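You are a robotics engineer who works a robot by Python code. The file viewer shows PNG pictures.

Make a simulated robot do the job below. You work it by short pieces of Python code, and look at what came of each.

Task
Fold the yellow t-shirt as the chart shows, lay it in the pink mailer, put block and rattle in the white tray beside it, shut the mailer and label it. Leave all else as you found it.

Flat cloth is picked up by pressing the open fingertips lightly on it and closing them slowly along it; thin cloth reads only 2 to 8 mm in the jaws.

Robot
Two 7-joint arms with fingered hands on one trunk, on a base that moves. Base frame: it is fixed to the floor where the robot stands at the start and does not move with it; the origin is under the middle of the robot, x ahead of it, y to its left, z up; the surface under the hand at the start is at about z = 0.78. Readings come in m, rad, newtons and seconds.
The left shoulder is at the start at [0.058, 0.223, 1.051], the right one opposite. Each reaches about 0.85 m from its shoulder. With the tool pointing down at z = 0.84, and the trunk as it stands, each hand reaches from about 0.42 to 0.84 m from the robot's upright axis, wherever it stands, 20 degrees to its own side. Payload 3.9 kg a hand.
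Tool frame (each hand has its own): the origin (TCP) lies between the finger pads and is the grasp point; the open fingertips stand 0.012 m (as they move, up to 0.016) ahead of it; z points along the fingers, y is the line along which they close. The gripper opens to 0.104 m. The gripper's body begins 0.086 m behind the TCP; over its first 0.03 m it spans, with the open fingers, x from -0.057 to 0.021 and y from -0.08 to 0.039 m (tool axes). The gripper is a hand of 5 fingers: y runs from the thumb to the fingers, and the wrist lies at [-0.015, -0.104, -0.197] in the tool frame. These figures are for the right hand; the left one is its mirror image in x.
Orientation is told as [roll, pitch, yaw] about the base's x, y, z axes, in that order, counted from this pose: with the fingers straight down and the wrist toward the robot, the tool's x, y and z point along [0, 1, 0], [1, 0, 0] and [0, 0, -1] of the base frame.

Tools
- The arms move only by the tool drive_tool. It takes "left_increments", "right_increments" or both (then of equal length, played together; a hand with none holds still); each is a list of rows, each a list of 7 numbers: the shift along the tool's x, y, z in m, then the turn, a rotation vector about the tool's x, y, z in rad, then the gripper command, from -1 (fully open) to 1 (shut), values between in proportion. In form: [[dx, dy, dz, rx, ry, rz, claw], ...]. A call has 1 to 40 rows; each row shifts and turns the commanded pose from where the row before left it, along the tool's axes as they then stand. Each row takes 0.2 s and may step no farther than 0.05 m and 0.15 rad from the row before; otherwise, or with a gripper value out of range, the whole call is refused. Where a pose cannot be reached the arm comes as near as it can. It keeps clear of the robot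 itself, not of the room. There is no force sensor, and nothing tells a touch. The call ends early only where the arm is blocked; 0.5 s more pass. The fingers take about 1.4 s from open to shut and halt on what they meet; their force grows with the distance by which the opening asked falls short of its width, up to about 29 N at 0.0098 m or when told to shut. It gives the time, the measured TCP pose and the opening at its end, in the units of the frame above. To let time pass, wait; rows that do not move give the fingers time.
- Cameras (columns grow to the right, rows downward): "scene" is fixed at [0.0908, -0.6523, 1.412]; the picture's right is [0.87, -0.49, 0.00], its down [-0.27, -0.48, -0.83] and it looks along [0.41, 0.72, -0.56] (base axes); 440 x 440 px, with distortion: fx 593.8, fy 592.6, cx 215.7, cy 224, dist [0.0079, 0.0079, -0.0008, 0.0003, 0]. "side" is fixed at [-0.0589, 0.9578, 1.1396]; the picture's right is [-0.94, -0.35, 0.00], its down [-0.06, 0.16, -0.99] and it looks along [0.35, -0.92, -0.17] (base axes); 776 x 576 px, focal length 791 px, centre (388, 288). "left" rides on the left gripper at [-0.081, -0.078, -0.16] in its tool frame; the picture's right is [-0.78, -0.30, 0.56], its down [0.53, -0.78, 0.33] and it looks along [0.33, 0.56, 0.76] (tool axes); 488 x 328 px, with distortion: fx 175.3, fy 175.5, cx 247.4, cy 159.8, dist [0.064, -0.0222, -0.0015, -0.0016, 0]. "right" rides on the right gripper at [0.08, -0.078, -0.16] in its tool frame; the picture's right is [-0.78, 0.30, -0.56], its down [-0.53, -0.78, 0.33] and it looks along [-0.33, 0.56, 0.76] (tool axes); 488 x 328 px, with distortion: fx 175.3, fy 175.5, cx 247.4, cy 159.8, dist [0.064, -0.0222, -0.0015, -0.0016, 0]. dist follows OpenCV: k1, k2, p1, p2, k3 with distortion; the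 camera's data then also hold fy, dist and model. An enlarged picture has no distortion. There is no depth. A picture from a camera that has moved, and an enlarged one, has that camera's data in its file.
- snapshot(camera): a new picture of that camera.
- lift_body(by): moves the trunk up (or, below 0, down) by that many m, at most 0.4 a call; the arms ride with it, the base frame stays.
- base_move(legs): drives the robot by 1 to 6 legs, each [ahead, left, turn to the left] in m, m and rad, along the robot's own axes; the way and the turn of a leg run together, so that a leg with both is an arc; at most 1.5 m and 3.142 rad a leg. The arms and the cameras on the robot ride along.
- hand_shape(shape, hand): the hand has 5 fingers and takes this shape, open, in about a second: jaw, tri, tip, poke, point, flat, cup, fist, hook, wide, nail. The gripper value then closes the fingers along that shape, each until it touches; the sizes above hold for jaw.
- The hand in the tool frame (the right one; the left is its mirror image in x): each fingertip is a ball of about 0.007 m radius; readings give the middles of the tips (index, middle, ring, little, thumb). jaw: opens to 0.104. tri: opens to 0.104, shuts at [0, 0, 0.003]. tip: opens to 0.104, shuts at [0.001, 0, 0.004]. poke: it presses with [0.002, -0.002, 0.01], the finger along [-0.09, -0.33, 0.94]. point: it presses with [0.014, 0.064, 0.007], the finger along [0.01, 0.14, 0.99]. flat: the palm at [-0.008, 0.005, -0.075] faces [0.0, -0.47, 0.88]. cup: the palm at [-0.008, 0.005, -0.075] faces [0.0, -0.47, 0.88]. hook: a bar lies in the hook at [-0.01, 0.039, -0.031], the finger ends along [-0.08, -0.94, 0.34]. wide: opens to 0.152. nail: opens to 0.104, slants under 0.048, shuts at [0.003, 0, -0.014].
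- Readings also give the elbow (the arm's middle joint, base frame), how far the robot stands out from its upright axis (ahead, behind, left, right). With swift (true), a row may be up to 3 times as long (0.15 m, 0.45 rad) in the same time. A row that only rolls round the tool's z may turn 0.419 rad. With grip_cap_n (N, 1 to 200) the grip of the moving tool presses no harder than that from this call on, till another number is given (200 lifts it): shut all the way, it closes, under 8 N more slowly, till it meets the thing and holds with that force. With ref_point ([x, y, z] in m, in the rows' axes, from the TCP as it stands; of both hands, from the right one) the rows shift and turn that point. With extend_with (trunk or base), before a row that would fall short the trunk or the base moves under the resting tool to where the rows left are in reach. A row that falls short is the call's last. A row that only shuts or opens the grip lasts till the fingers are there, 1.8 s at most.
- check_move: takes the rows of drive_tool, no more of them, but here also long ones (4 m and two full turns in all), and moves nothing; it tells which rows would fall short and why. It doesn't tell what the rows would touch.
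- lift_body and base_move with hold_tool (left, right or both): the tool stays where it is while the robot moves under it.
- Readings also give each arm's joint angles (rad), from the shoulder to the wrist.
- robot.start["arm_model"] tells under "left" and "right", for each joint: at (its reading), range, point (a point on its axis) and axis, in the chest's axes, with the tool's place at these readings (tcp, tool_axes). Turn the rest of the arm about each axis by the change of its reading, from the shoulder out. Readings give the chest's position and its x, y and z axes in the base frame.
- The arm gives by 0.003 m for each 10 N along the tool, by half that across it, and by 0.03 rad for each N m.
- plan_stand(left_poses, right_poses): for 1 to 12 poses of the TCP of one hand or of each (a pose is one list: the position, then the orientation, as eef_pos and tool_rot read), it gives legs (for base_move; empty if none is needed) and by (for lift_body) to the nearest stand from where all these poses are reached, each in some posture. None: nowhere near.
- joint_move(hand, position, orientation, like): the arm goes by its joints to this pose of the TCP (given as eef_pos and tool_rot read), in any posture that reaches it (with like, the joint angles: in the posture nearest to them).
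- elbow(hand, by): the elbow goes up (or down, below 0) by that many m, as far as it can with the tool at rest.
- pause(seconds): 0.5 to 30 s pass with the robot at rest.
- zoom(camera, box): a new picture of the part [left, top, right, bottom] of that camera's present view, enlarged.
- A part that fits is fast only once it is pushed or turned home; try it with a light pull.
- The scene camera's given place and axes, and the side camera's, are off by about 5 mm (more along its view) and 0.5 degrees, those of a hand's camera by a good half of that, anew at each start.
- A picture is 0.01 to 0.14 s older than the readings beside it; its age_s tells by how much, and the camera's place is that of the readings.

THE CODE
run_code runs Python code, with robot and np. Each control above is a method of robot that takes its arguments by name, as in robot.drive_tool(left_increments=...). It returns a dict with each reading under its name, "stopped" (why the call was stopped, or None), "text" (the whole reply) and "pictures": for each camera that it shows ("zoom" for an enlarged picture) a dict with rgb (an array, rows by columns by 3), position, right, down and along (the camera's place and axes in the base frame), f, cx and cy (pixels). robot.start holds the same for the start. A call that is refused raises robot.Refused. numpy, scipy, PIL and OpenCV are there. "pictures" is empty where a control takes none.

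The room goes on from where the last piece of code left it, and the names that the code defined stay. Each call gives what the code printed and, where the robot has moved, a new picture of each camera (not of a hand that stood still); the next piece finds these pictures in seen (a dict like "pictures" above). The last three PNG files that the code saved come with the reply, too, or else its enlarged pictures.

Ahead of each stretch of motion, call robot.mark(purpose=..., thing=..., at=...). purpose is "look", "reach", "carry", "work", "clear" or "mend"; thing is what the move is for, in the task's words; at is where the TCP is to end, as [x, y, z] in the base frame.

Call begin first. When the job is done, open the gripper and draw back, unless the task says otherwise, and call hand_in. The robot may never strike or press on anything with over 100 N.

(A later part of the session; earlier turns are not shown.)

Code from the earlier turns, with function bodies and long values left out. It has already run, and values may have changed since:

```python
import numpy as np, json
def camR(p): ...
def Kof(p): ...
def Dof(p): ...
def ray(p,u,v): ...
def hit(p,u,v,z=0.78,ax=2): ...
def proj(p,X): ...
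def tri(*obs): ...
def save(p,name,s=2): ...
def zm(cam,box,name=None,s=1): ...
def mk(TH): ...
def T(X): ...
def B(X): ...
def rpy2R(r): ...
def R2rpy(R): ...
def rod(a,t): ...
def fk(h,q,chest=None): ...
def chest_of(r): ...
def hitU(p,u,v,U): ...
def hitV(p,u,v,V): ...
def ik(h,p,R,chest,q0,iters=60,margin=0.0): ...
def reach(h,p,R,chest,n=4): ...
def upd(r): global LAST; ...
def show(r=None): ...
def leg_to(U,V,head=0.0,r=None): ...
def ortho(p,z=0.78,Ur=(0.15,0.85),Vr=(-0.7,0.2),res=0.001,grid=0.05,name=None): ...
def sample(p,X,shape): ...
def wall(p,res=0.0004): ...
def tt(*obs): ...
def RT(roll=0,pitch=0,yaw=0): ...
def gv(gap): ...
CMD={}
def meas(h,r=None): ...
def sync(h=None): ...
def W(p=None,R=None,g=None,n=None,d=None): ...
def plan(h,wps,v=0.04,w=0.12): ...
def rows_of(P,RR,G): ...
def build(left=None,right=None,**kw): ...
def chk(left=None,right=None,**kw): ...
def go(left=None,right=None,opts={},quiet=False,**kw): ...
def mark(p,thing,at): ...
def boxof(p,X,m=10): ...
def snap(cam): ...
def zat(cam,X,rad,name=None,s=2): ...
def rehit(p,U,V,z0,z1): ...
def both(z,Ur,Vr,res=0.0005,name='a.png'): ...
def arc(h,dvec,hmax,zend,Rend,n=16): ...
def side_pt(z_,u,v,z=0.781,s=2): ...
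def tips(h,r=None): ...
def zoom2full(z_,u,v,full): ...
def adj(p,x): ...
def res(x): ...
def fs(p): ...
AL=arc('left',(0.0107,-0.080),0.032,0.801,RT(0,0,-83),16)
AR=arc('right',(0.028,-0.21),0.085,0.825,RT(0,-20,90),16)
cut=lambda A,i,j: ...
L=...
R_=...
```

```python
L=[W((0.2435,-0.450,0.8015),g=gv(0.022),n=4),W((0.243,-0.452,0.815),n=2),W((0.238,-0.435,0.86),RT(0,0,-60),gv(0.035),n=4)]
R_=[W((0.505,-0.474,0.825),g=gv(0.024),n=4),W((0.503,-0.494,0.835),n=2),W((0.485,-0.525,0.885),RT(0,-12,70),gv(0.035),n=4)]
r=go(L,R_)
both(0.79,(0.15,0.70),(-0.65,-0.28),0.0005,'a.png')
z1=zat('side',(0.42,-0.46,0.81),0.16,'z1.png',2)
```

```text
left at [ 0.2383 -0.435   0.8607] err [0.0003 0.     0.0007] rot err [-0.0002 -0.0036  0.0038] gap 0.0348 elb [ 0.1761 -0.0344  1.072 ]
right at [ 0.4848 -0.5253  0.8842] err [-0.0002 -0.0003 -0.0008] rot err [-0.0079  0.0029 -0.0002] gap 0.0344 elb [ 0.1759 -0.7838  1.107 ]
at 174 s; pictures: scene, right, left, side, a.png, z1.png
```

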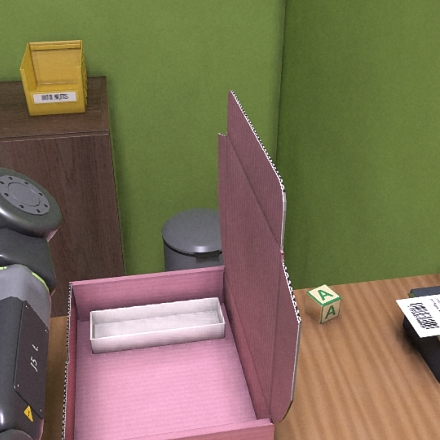

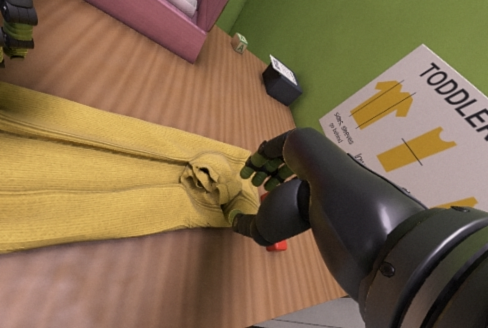

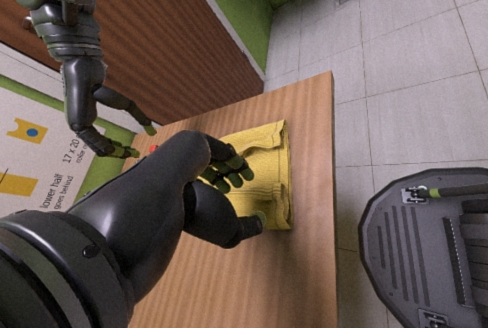

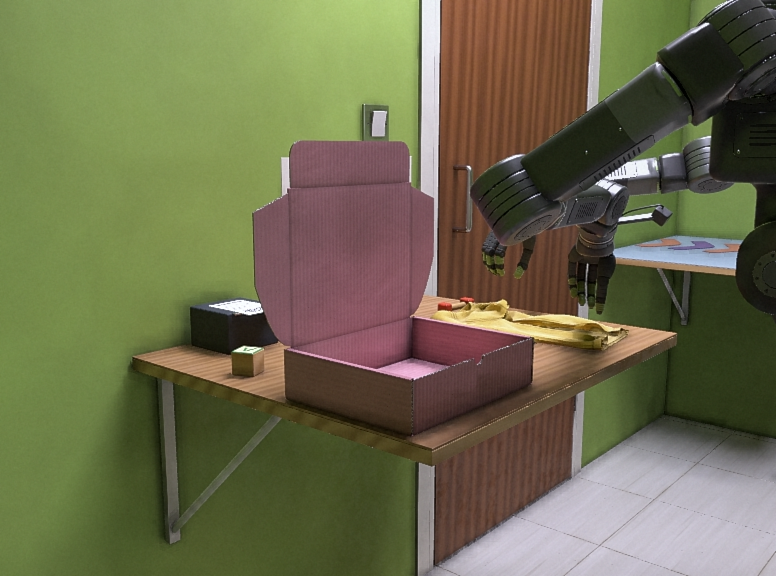

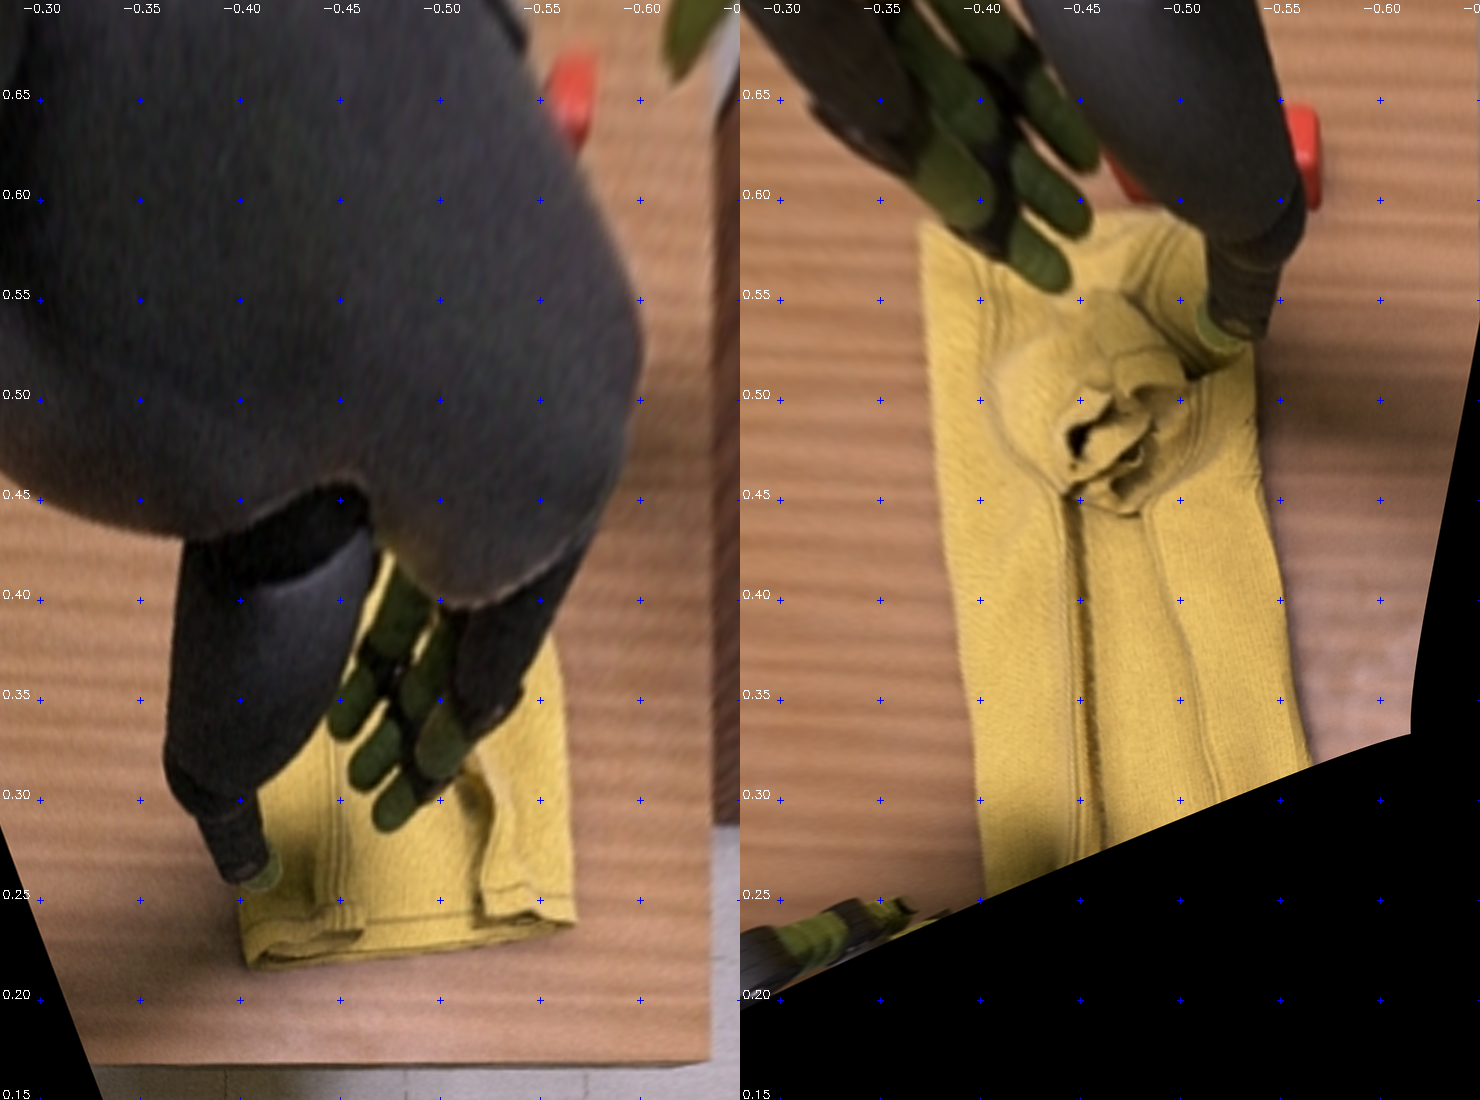

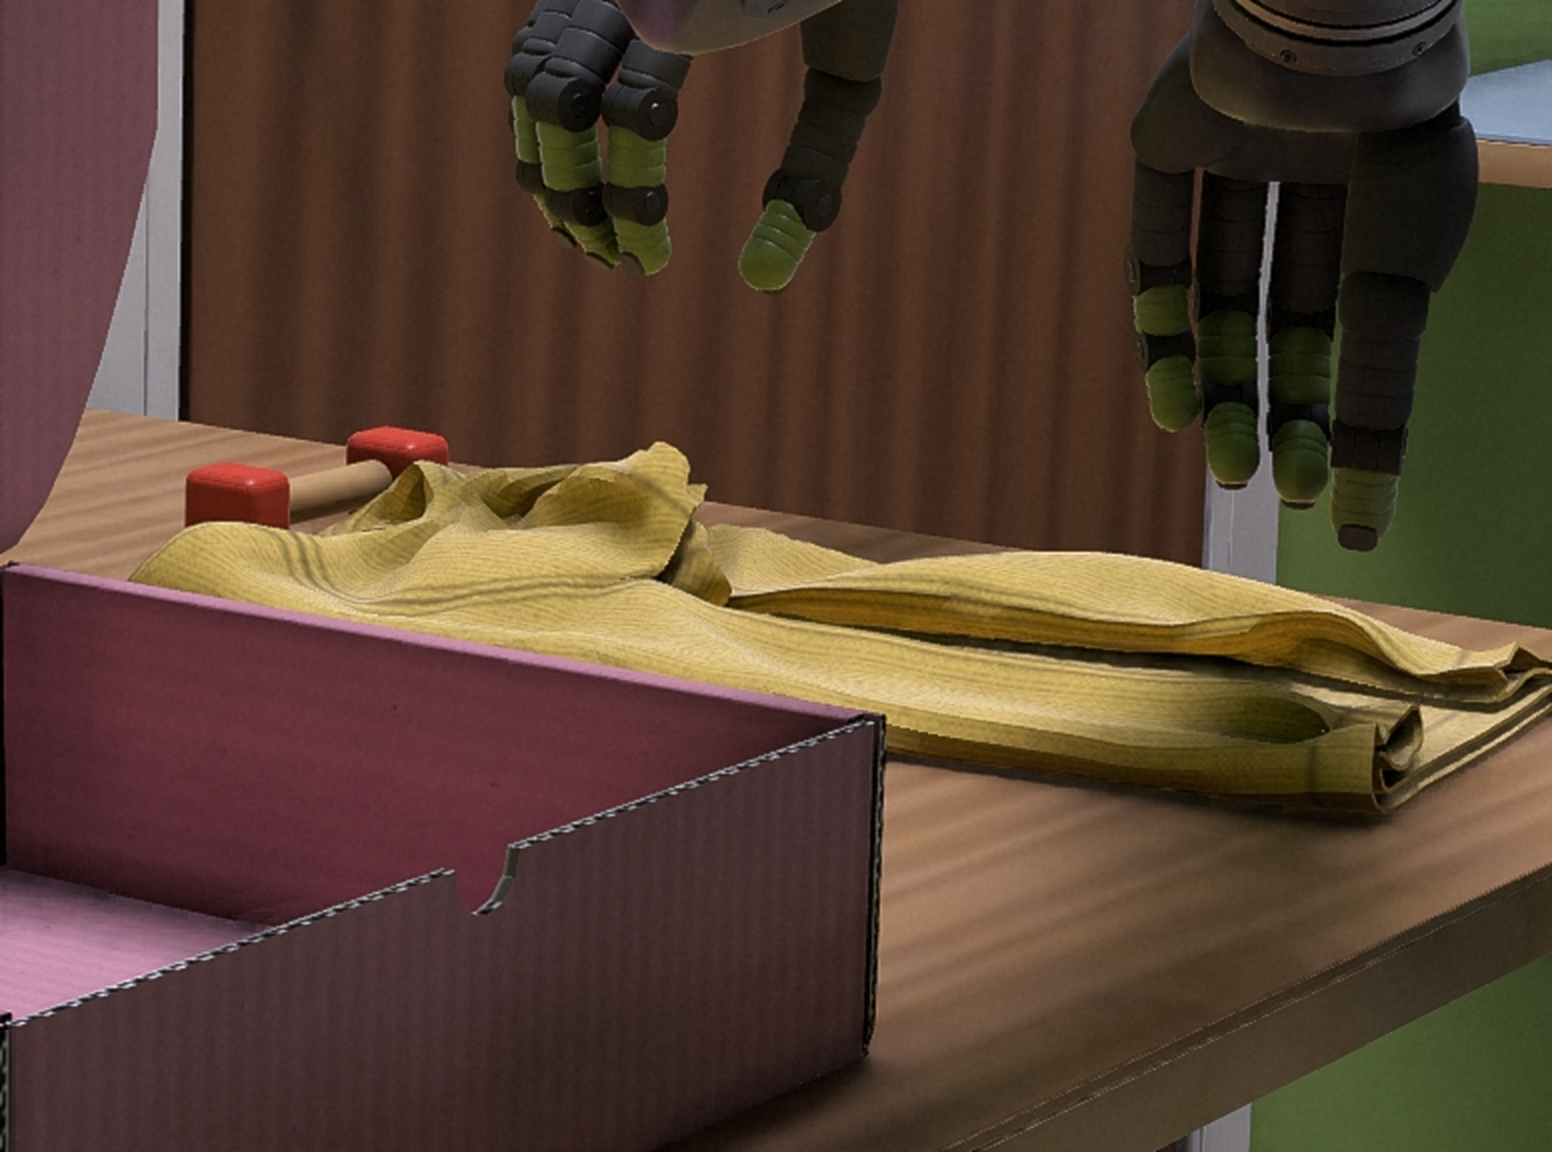

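```python
mark('reach','yellow t-shirt, hem corners',(0.25,-0.548,0.791))
RL=RT(0,-5,-27);RRr=RT(0,-5,40)
L=[W((0.228,-0.415,0.86),RT(0,-3,-40),gv(0.036),n=5),W((0.227,-0.426,0.825),RL,n=4),W((0.228,-0.428,0.791),n=3)]
R_=[W((0.31,-0.555,0.875),RT(0,-7,48),gv(0.036),n=5),W((0.247,-0.550,0.825),RRr,n=4),W((0.246,-0.549,0.791),n=3)]
a_=np.array([np.cos(np.radians(6.5)),np.sin(np.radians(6.5)),0]);n_=np.array([-a_[1],a_[0],0])
pl=chk(L+[W(g=1,n=3),W(d=0.11*a_+[0,0,0.15],n=6),W(d=0.15*a_+[0,0,-0.12],n=6)],R_+[W(g=1,n=3),W(d=0.11*a_+[0,0,0.15],n=6),W(d=0.15*a_+[0,0,-0.12],n=6)])
```

```text
left_increments 27 max 0.0474 0.071
right_increments 27 max 0.0474 0.079
every row is in reach
left fingertips at the last pose, as now bent (base frame): [[0.337, -0.562, 0.821], [0.349, -0.55, 0.821], [0.361, -0.538, 0.825], [0.373, -0.529, 0.838], [0.306, -0.521, 0.818]]
right fingertips at the last pose, as now bent (base frame): [[0.319, -0.645, 0.818], [0.325, -0.661, 0.818], [0.331, -0.677, 0.823], [0.338, -0.691, 0.835], [0.275, -0.668, 0.815]]
at 174 s; pictures: scene, side
```

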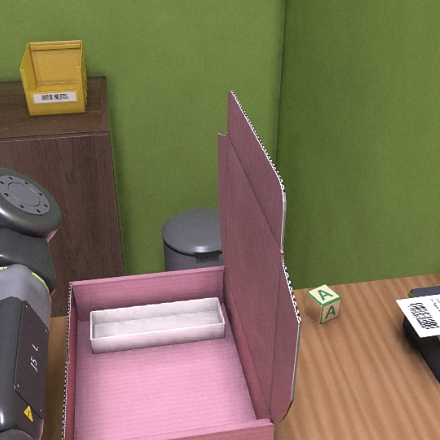

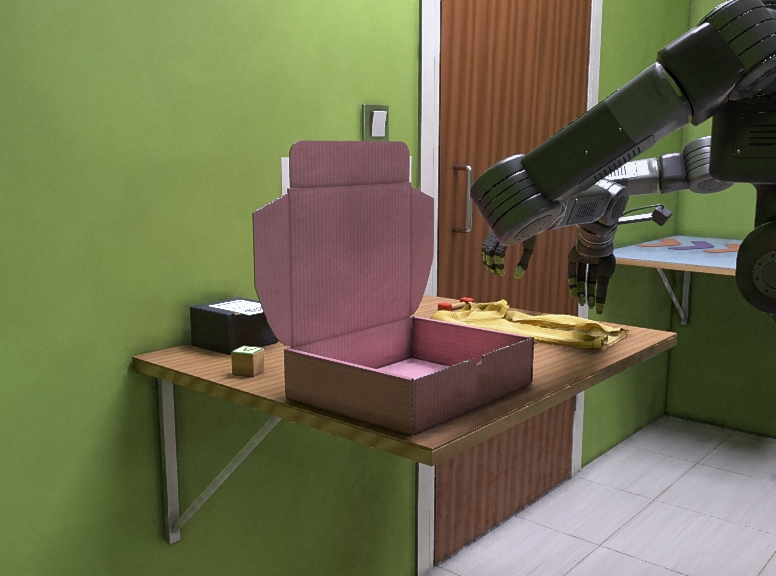

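```python
r=go(L+[W(g=1.0,n=6),W(n=2)],R_+[W(g=1.0,n=6),W(n=2)],opts=dict(grip_cap_n=10))
z1=zat('right',(0.246,-0.549,0.79),0.07,'z1.png',2)
z2=zat('left',(0.228,-0.428,0.79),0.07,'z2.png',2)
z3=zat('side',(0.26,-0.48,0.82),0.10,'z3.png',2)
```

```text
left at [ 0.2277 -0.428   0.7934] err [-0.0003  0.      0.0024] rot err [ 0.0072 -0.0056  0.0026] gap 0.0129 elb [ 0.1039 -0.0583  0.998 ]
right at [ 0.2446 -0.5489  0.7933] err [-0.0014  0.0001  0.0023] rot err [0.0007 0.0023 0.0036] gap 0.0141 elb [ 0.0096 -0.8798  1.082 ]
at 179 s; pictures: scene, right, left, side, z1.png, z2.png, z3.png
```

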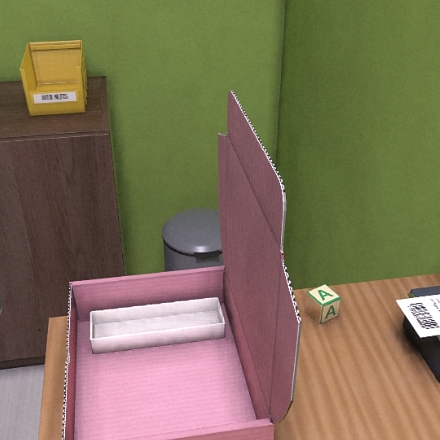

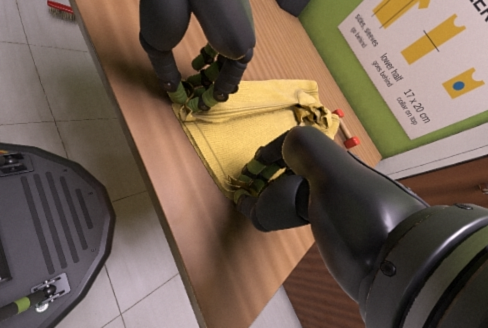

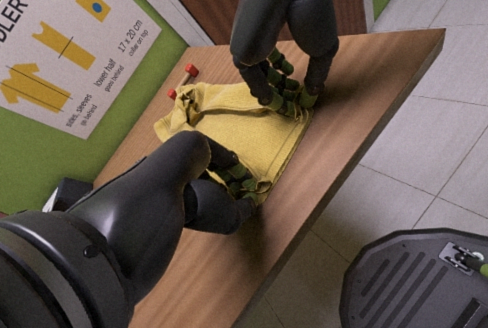

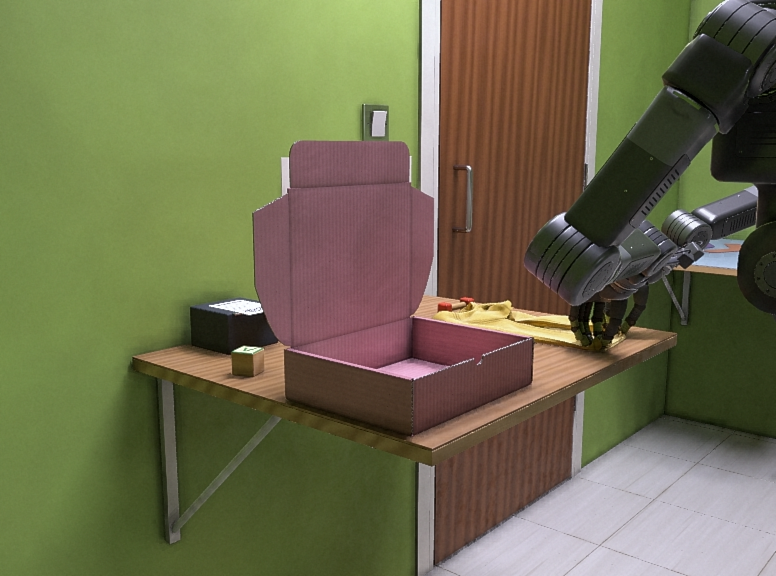

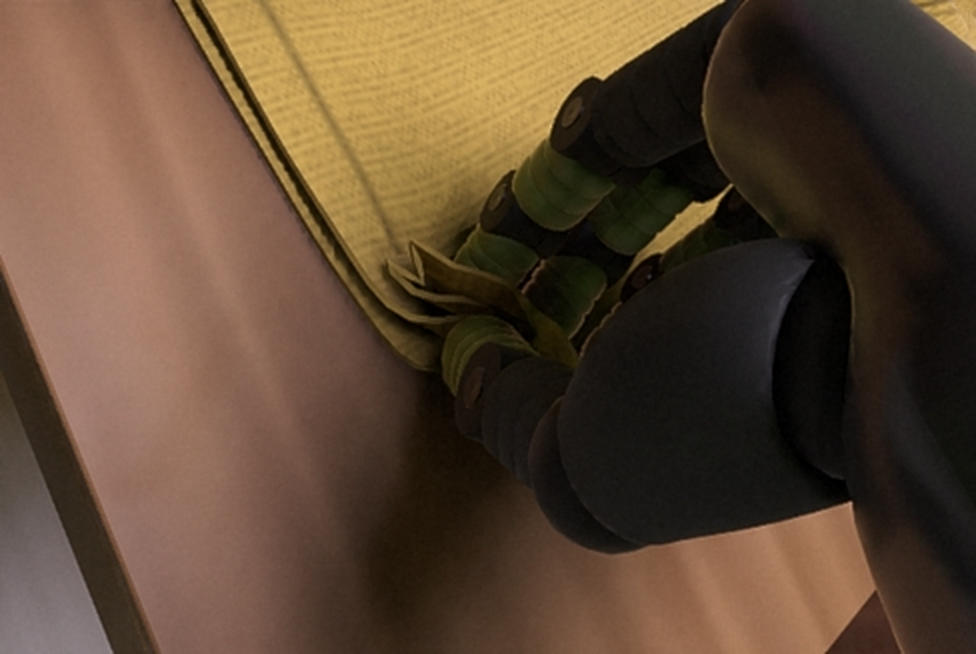

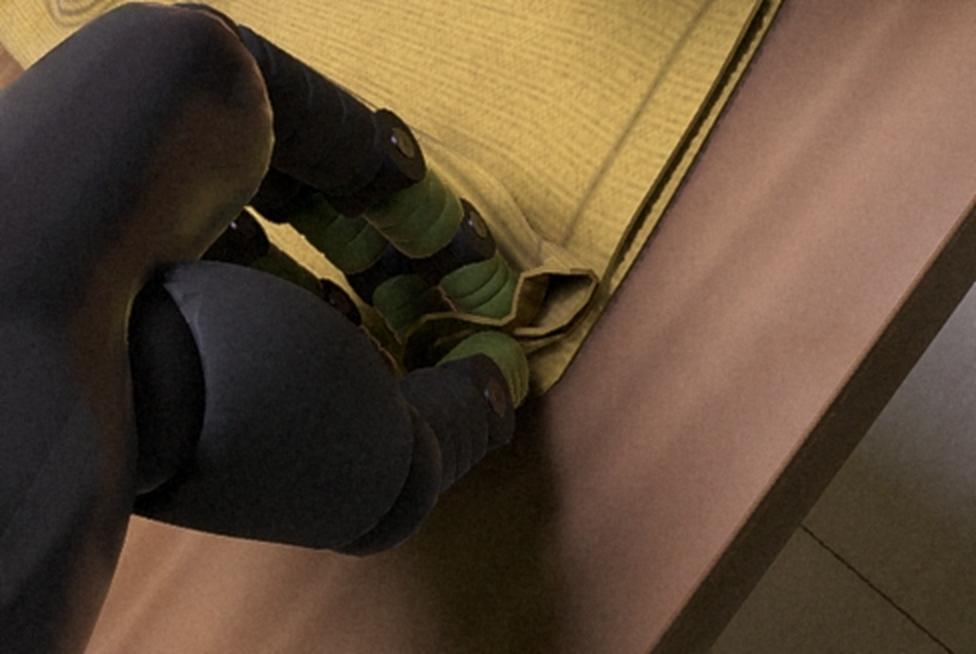

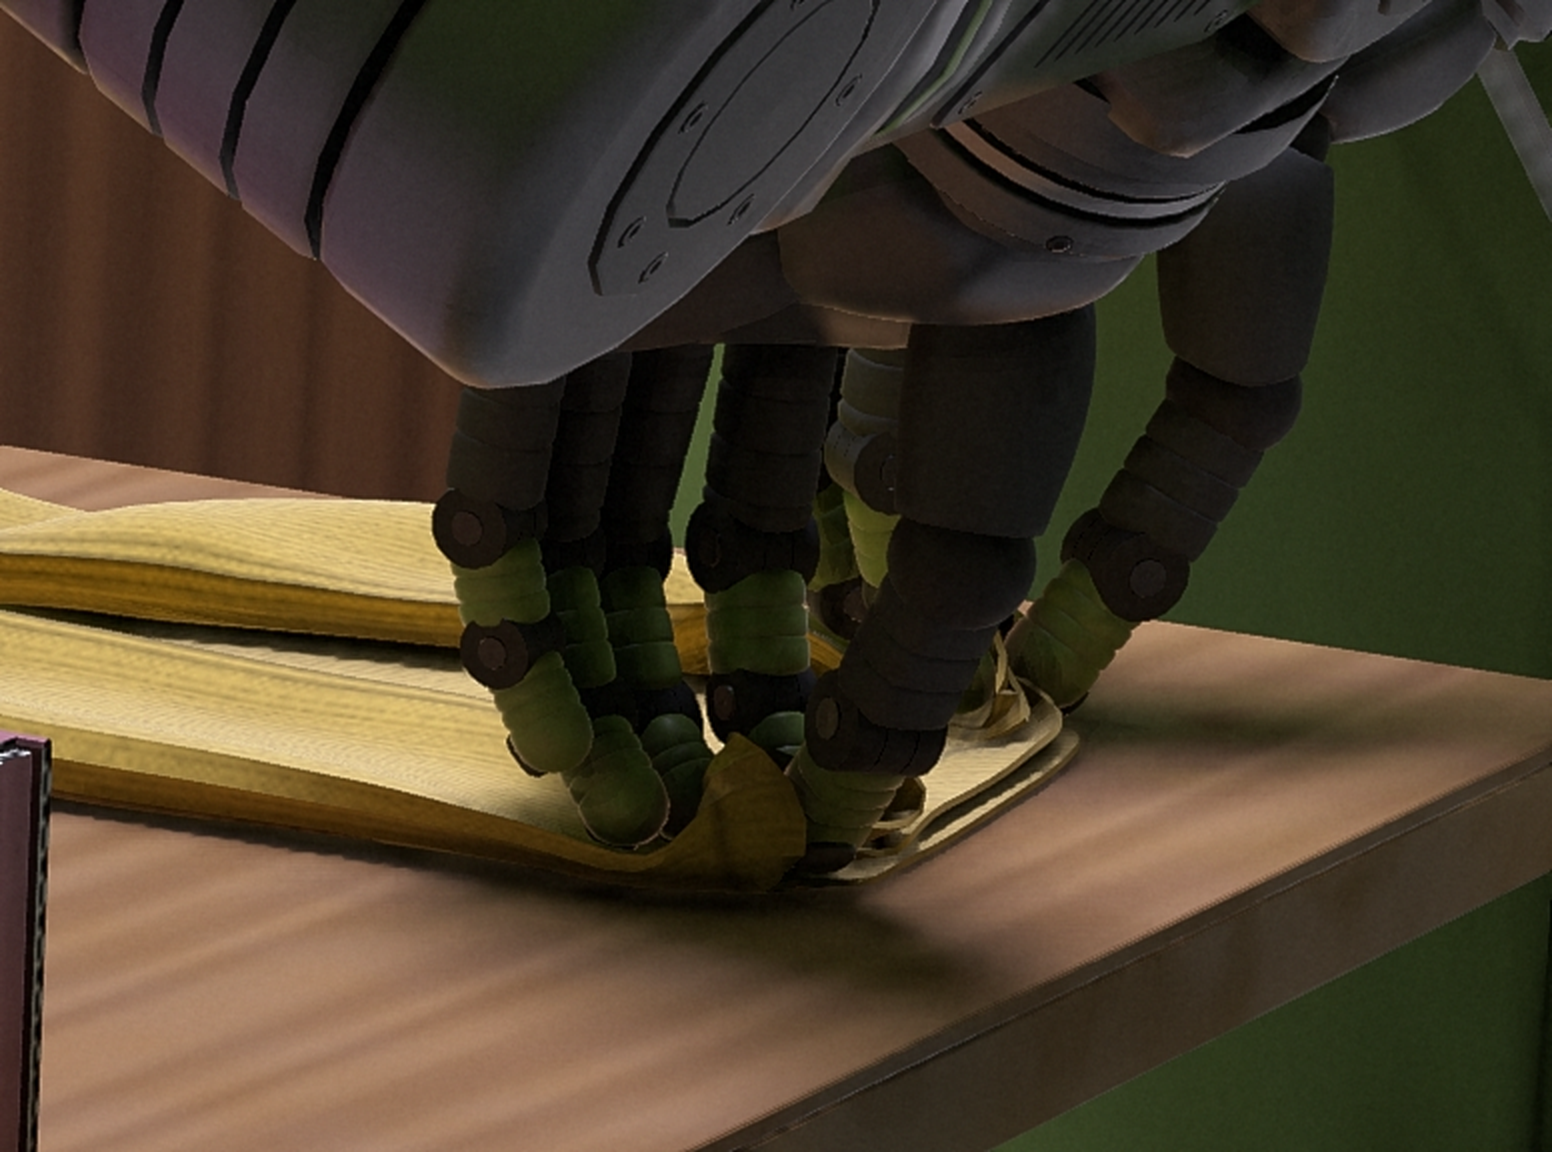

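```python
mark('work','yellow t-shirt, fold the lower half behind',(0.50,-0.52,0.82))
HL=CMD['left'][0].copy();HR=CMD['right'][0].copy()
def hp(s,z,spread=0.002): return (np.r_[(HL+s*a_+spread*n_)[:2],z],np.r_[(HR+s*a_-spread*n_)[:2],z])
path=[(0.006,0.83,3),(0.04,0.895,4),(0.11,0.938,4),(0.18,0.928,4)]
L=[W(hp(s,z)[0],RT(0,-5+5*i/3,-27),n=n) for i,(s,z,n) in enumerate(path)]
R_=[W(hp(s,z)[1],RT(0,-5+5*i/3,40),n=n) for i,(s,z,n) in enumerate(path)]
r=go(L,R_)
both(0.785,(0.25,0.70),(-0.65,-0.28),0.0005,'a.png')
z1=zat('side',(0.45,-0.46,0.85),0.16,'z1.png',2)
```

```text
left at [ 0.4069 -0.4054  0.9293] err [0.0003 0.0002 0.0013] rot err [-0.0023 -0.0045  0.0018] gap 0.0074 elb [ 0.1981 -0.069   1.081 ]
right at [ 0.4255 -0.5303  0.9272] err [ 0.0004  0.0003 -0.0008] rot err [-0.0013  0.0015  0.0014] gap 0.0067 elb [ 0.1446 -0.8269  1.117 ]
at 184 s; pictures: scene, right, left, side, a.png, z1.png
```

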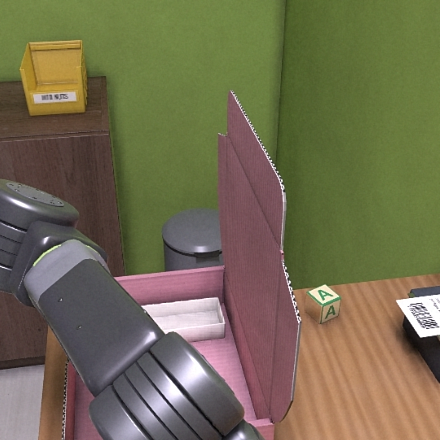

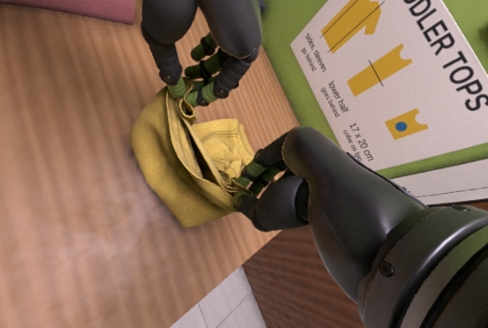

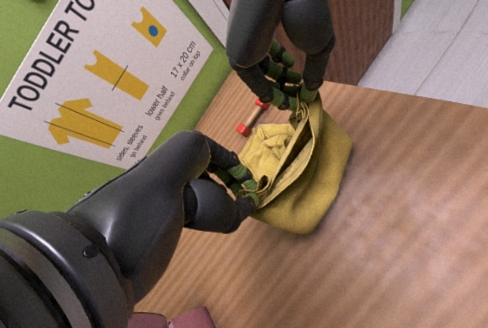

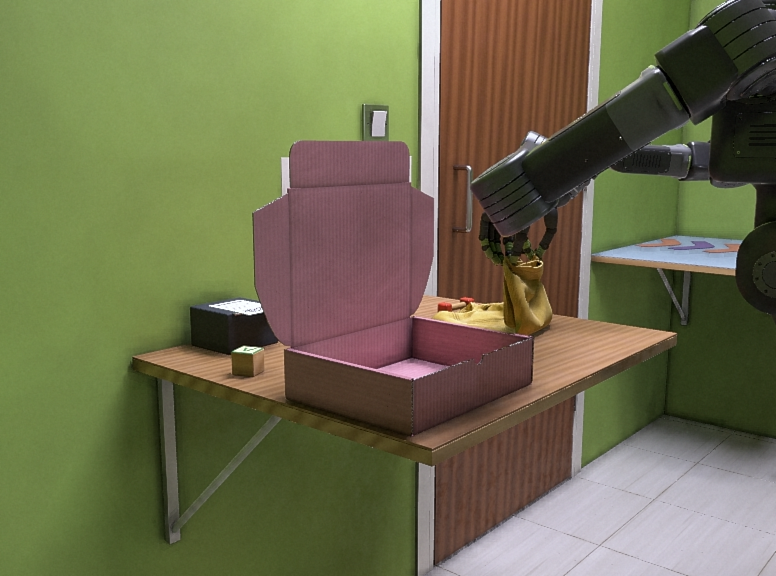

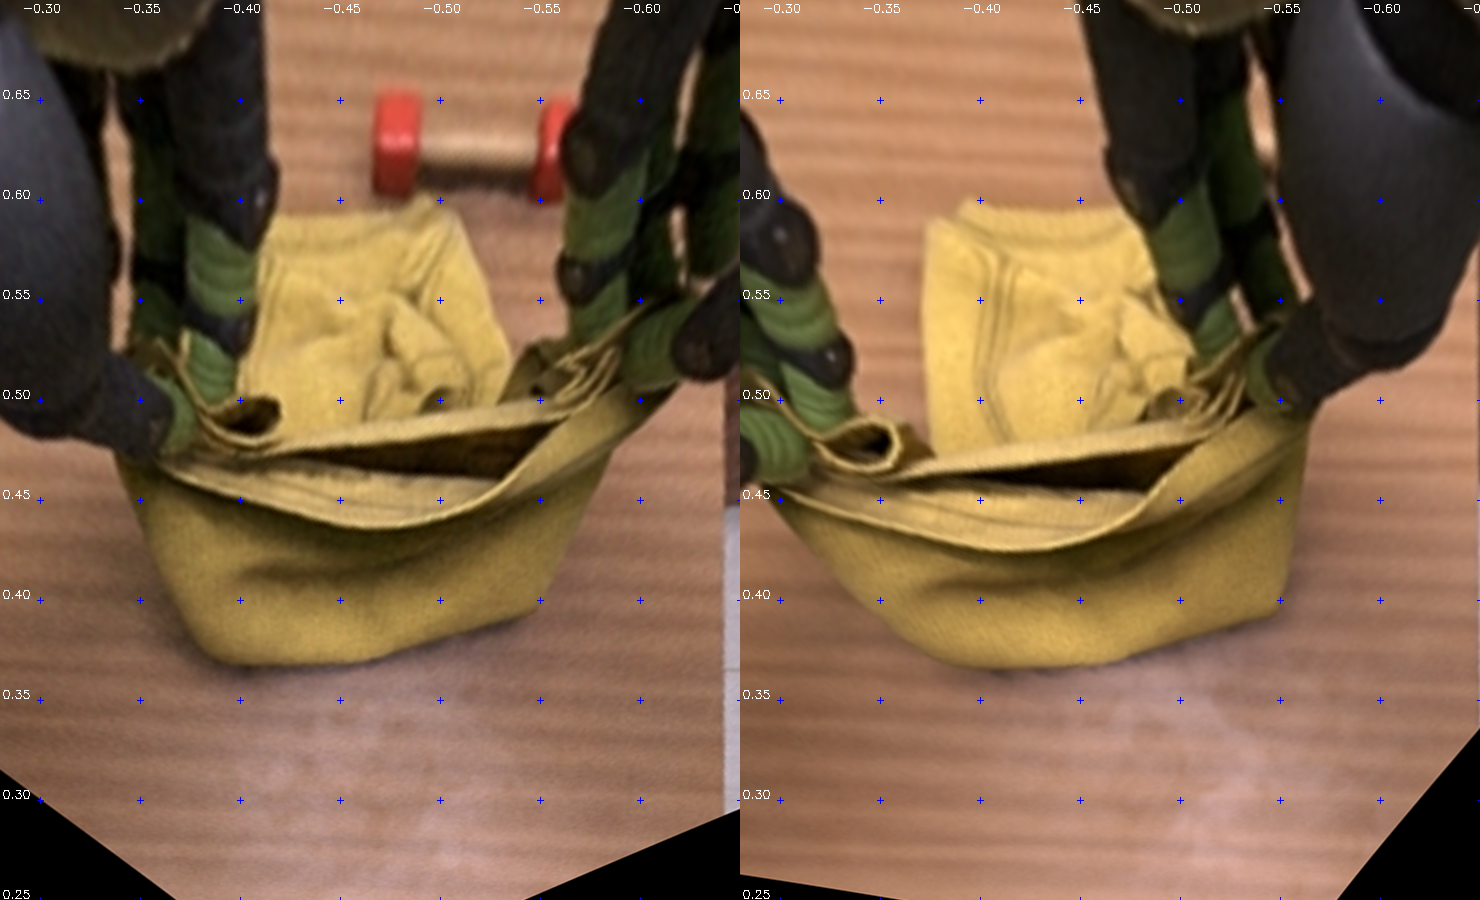

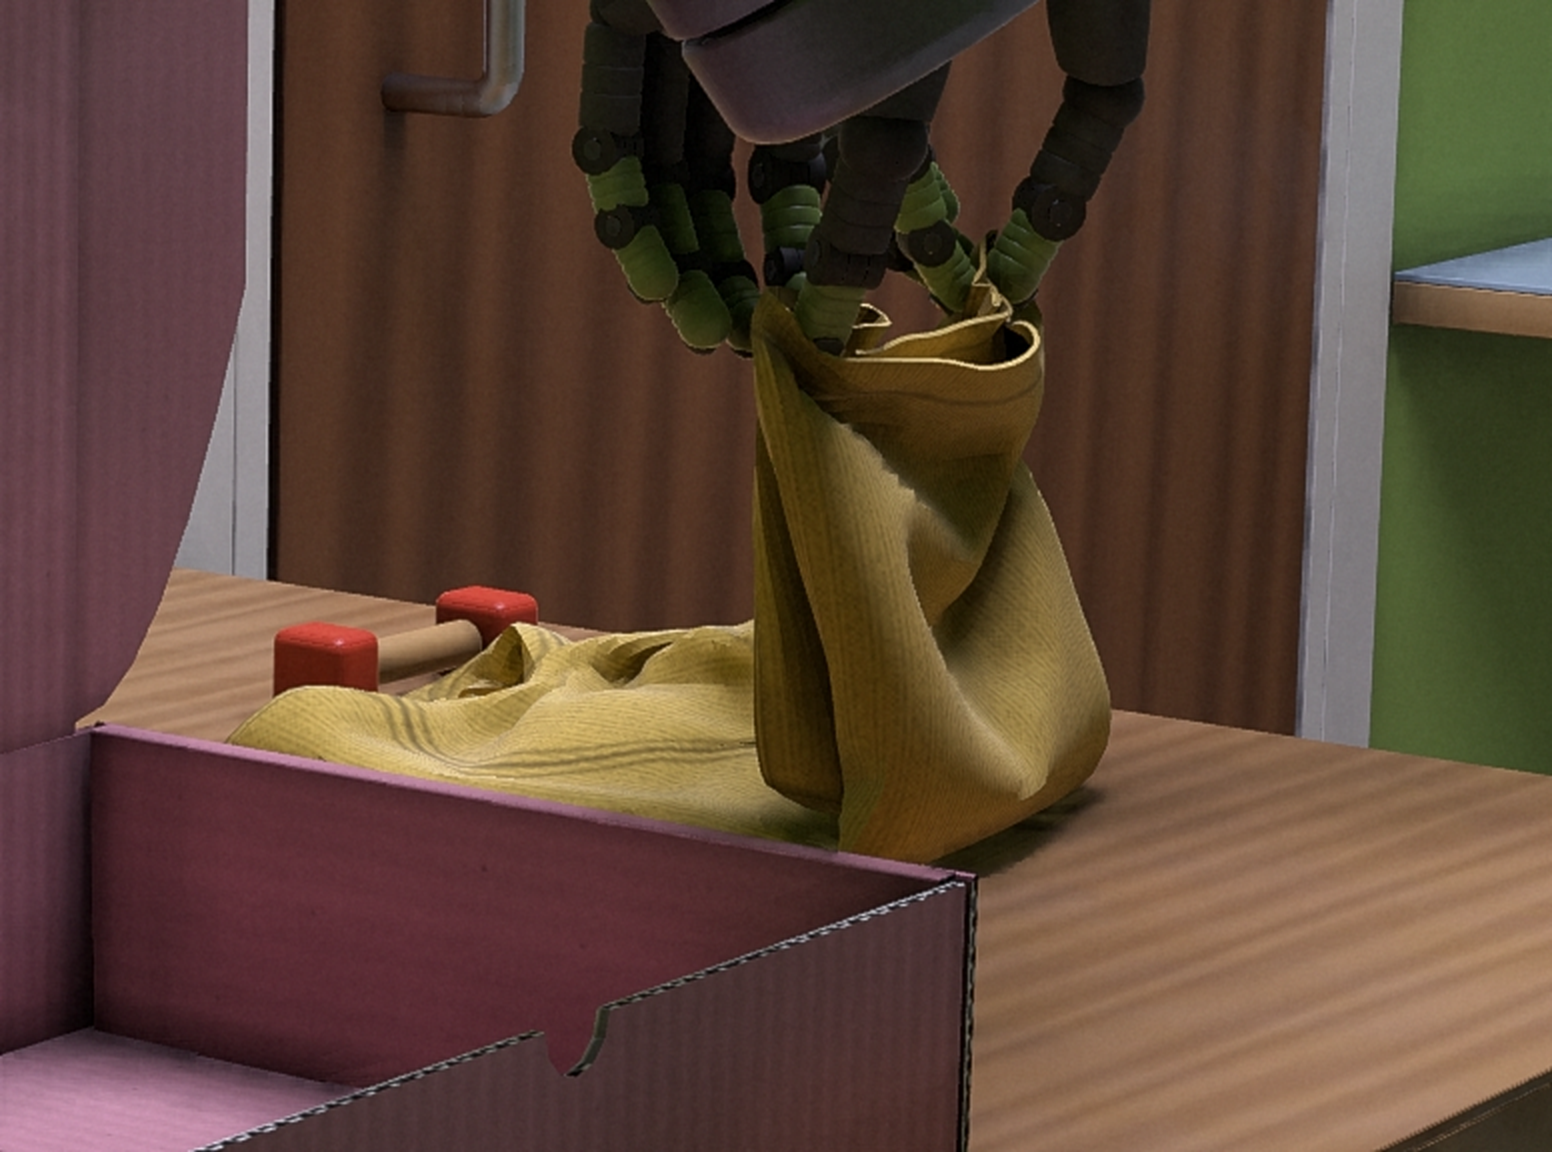

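```python
L=[W((0.485,-0.394,0.898),RT(0,2,-28),n=4),W((0.54,-0.387,0.853),RT(0,4,-29),n=4),W((0.558,-0.385,0.822),RT(0,5,-30),n=3)]
R_=[W((0.498,-0.526,0.898),RT(0,2,39),n=4),W((0.55,-0.521,0.853),RT(0,4,38),n=4),W((0.566,-0.519,0.822),RT(0,5,37),n=3)]
chk(L,R_)
```

```text
left_increments 11 max 0.023 0.01
right_increments 11 max 0.0212 0.01
every row is in reach
left fingertips at the last pose, as now bent (base frame): [[0.397, -0.561, 0.819], [0.411, -0.551, 0.82], [0.421, -0.537, 0.823], [0.433, -0.53, 0.836], [0.392, -0.547, 0.823]]
right fingertips at the last pose, as now bent (base frame): [[0.364, -0.671, 0.816], [0.368, -0.688, 0.817], [0.37, -0.705, 0.821], [0.377, -0.719, 0.833], [0.35, -0.681, 0.821]]
at 184 s; pictures: scene, side
```

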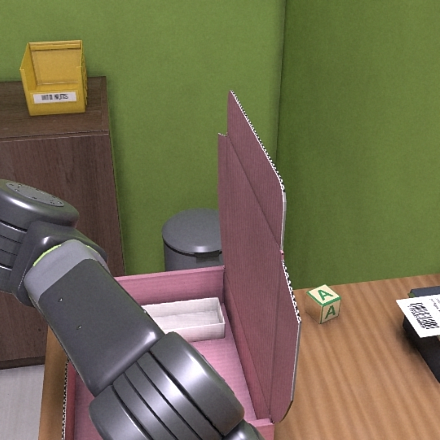

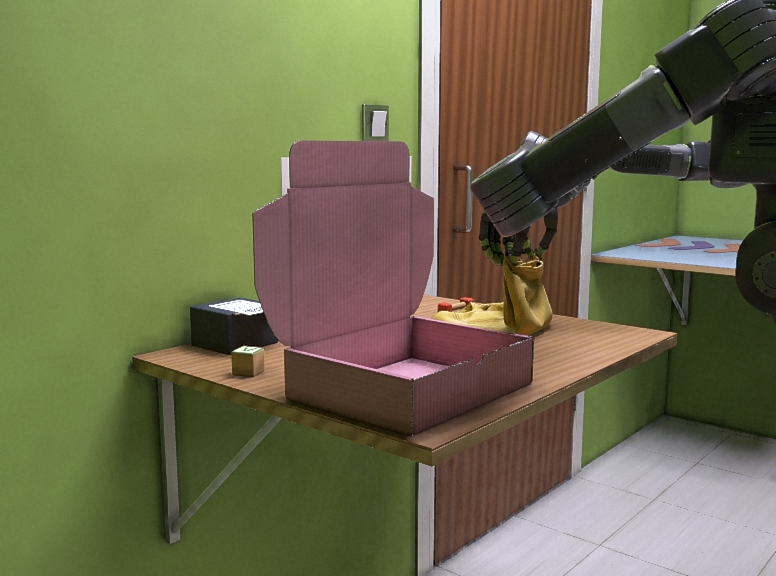

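```python
r=go(L,R_)
both(0.795,(0.30,0.70),(-0.62,-0.30),0.0004,'a.png')
z1=zat('side',(0.49,-0.46,0.82),0.14,'z1.png',2)
```

```text
left at [ 0.5595 -0.3841  0.8242] err [0.0015 0.0009 0.0022] rot err [ 0.0006 -0.003   0.005 ] gap 0.007 elb [ 0.2315 -0.1855  1.106 ]
right at [ 0.5663 -0.5187  0.8204] err [ 0.0003  0.0003 -0.0016] rot err [-0.0054  0.0006  0.0002] gap 0.0067 elb [ 0.2251 -0.6725  1.106 ]
at 187 s; pictures: scene, right, left, side, a.png, z1.png
```

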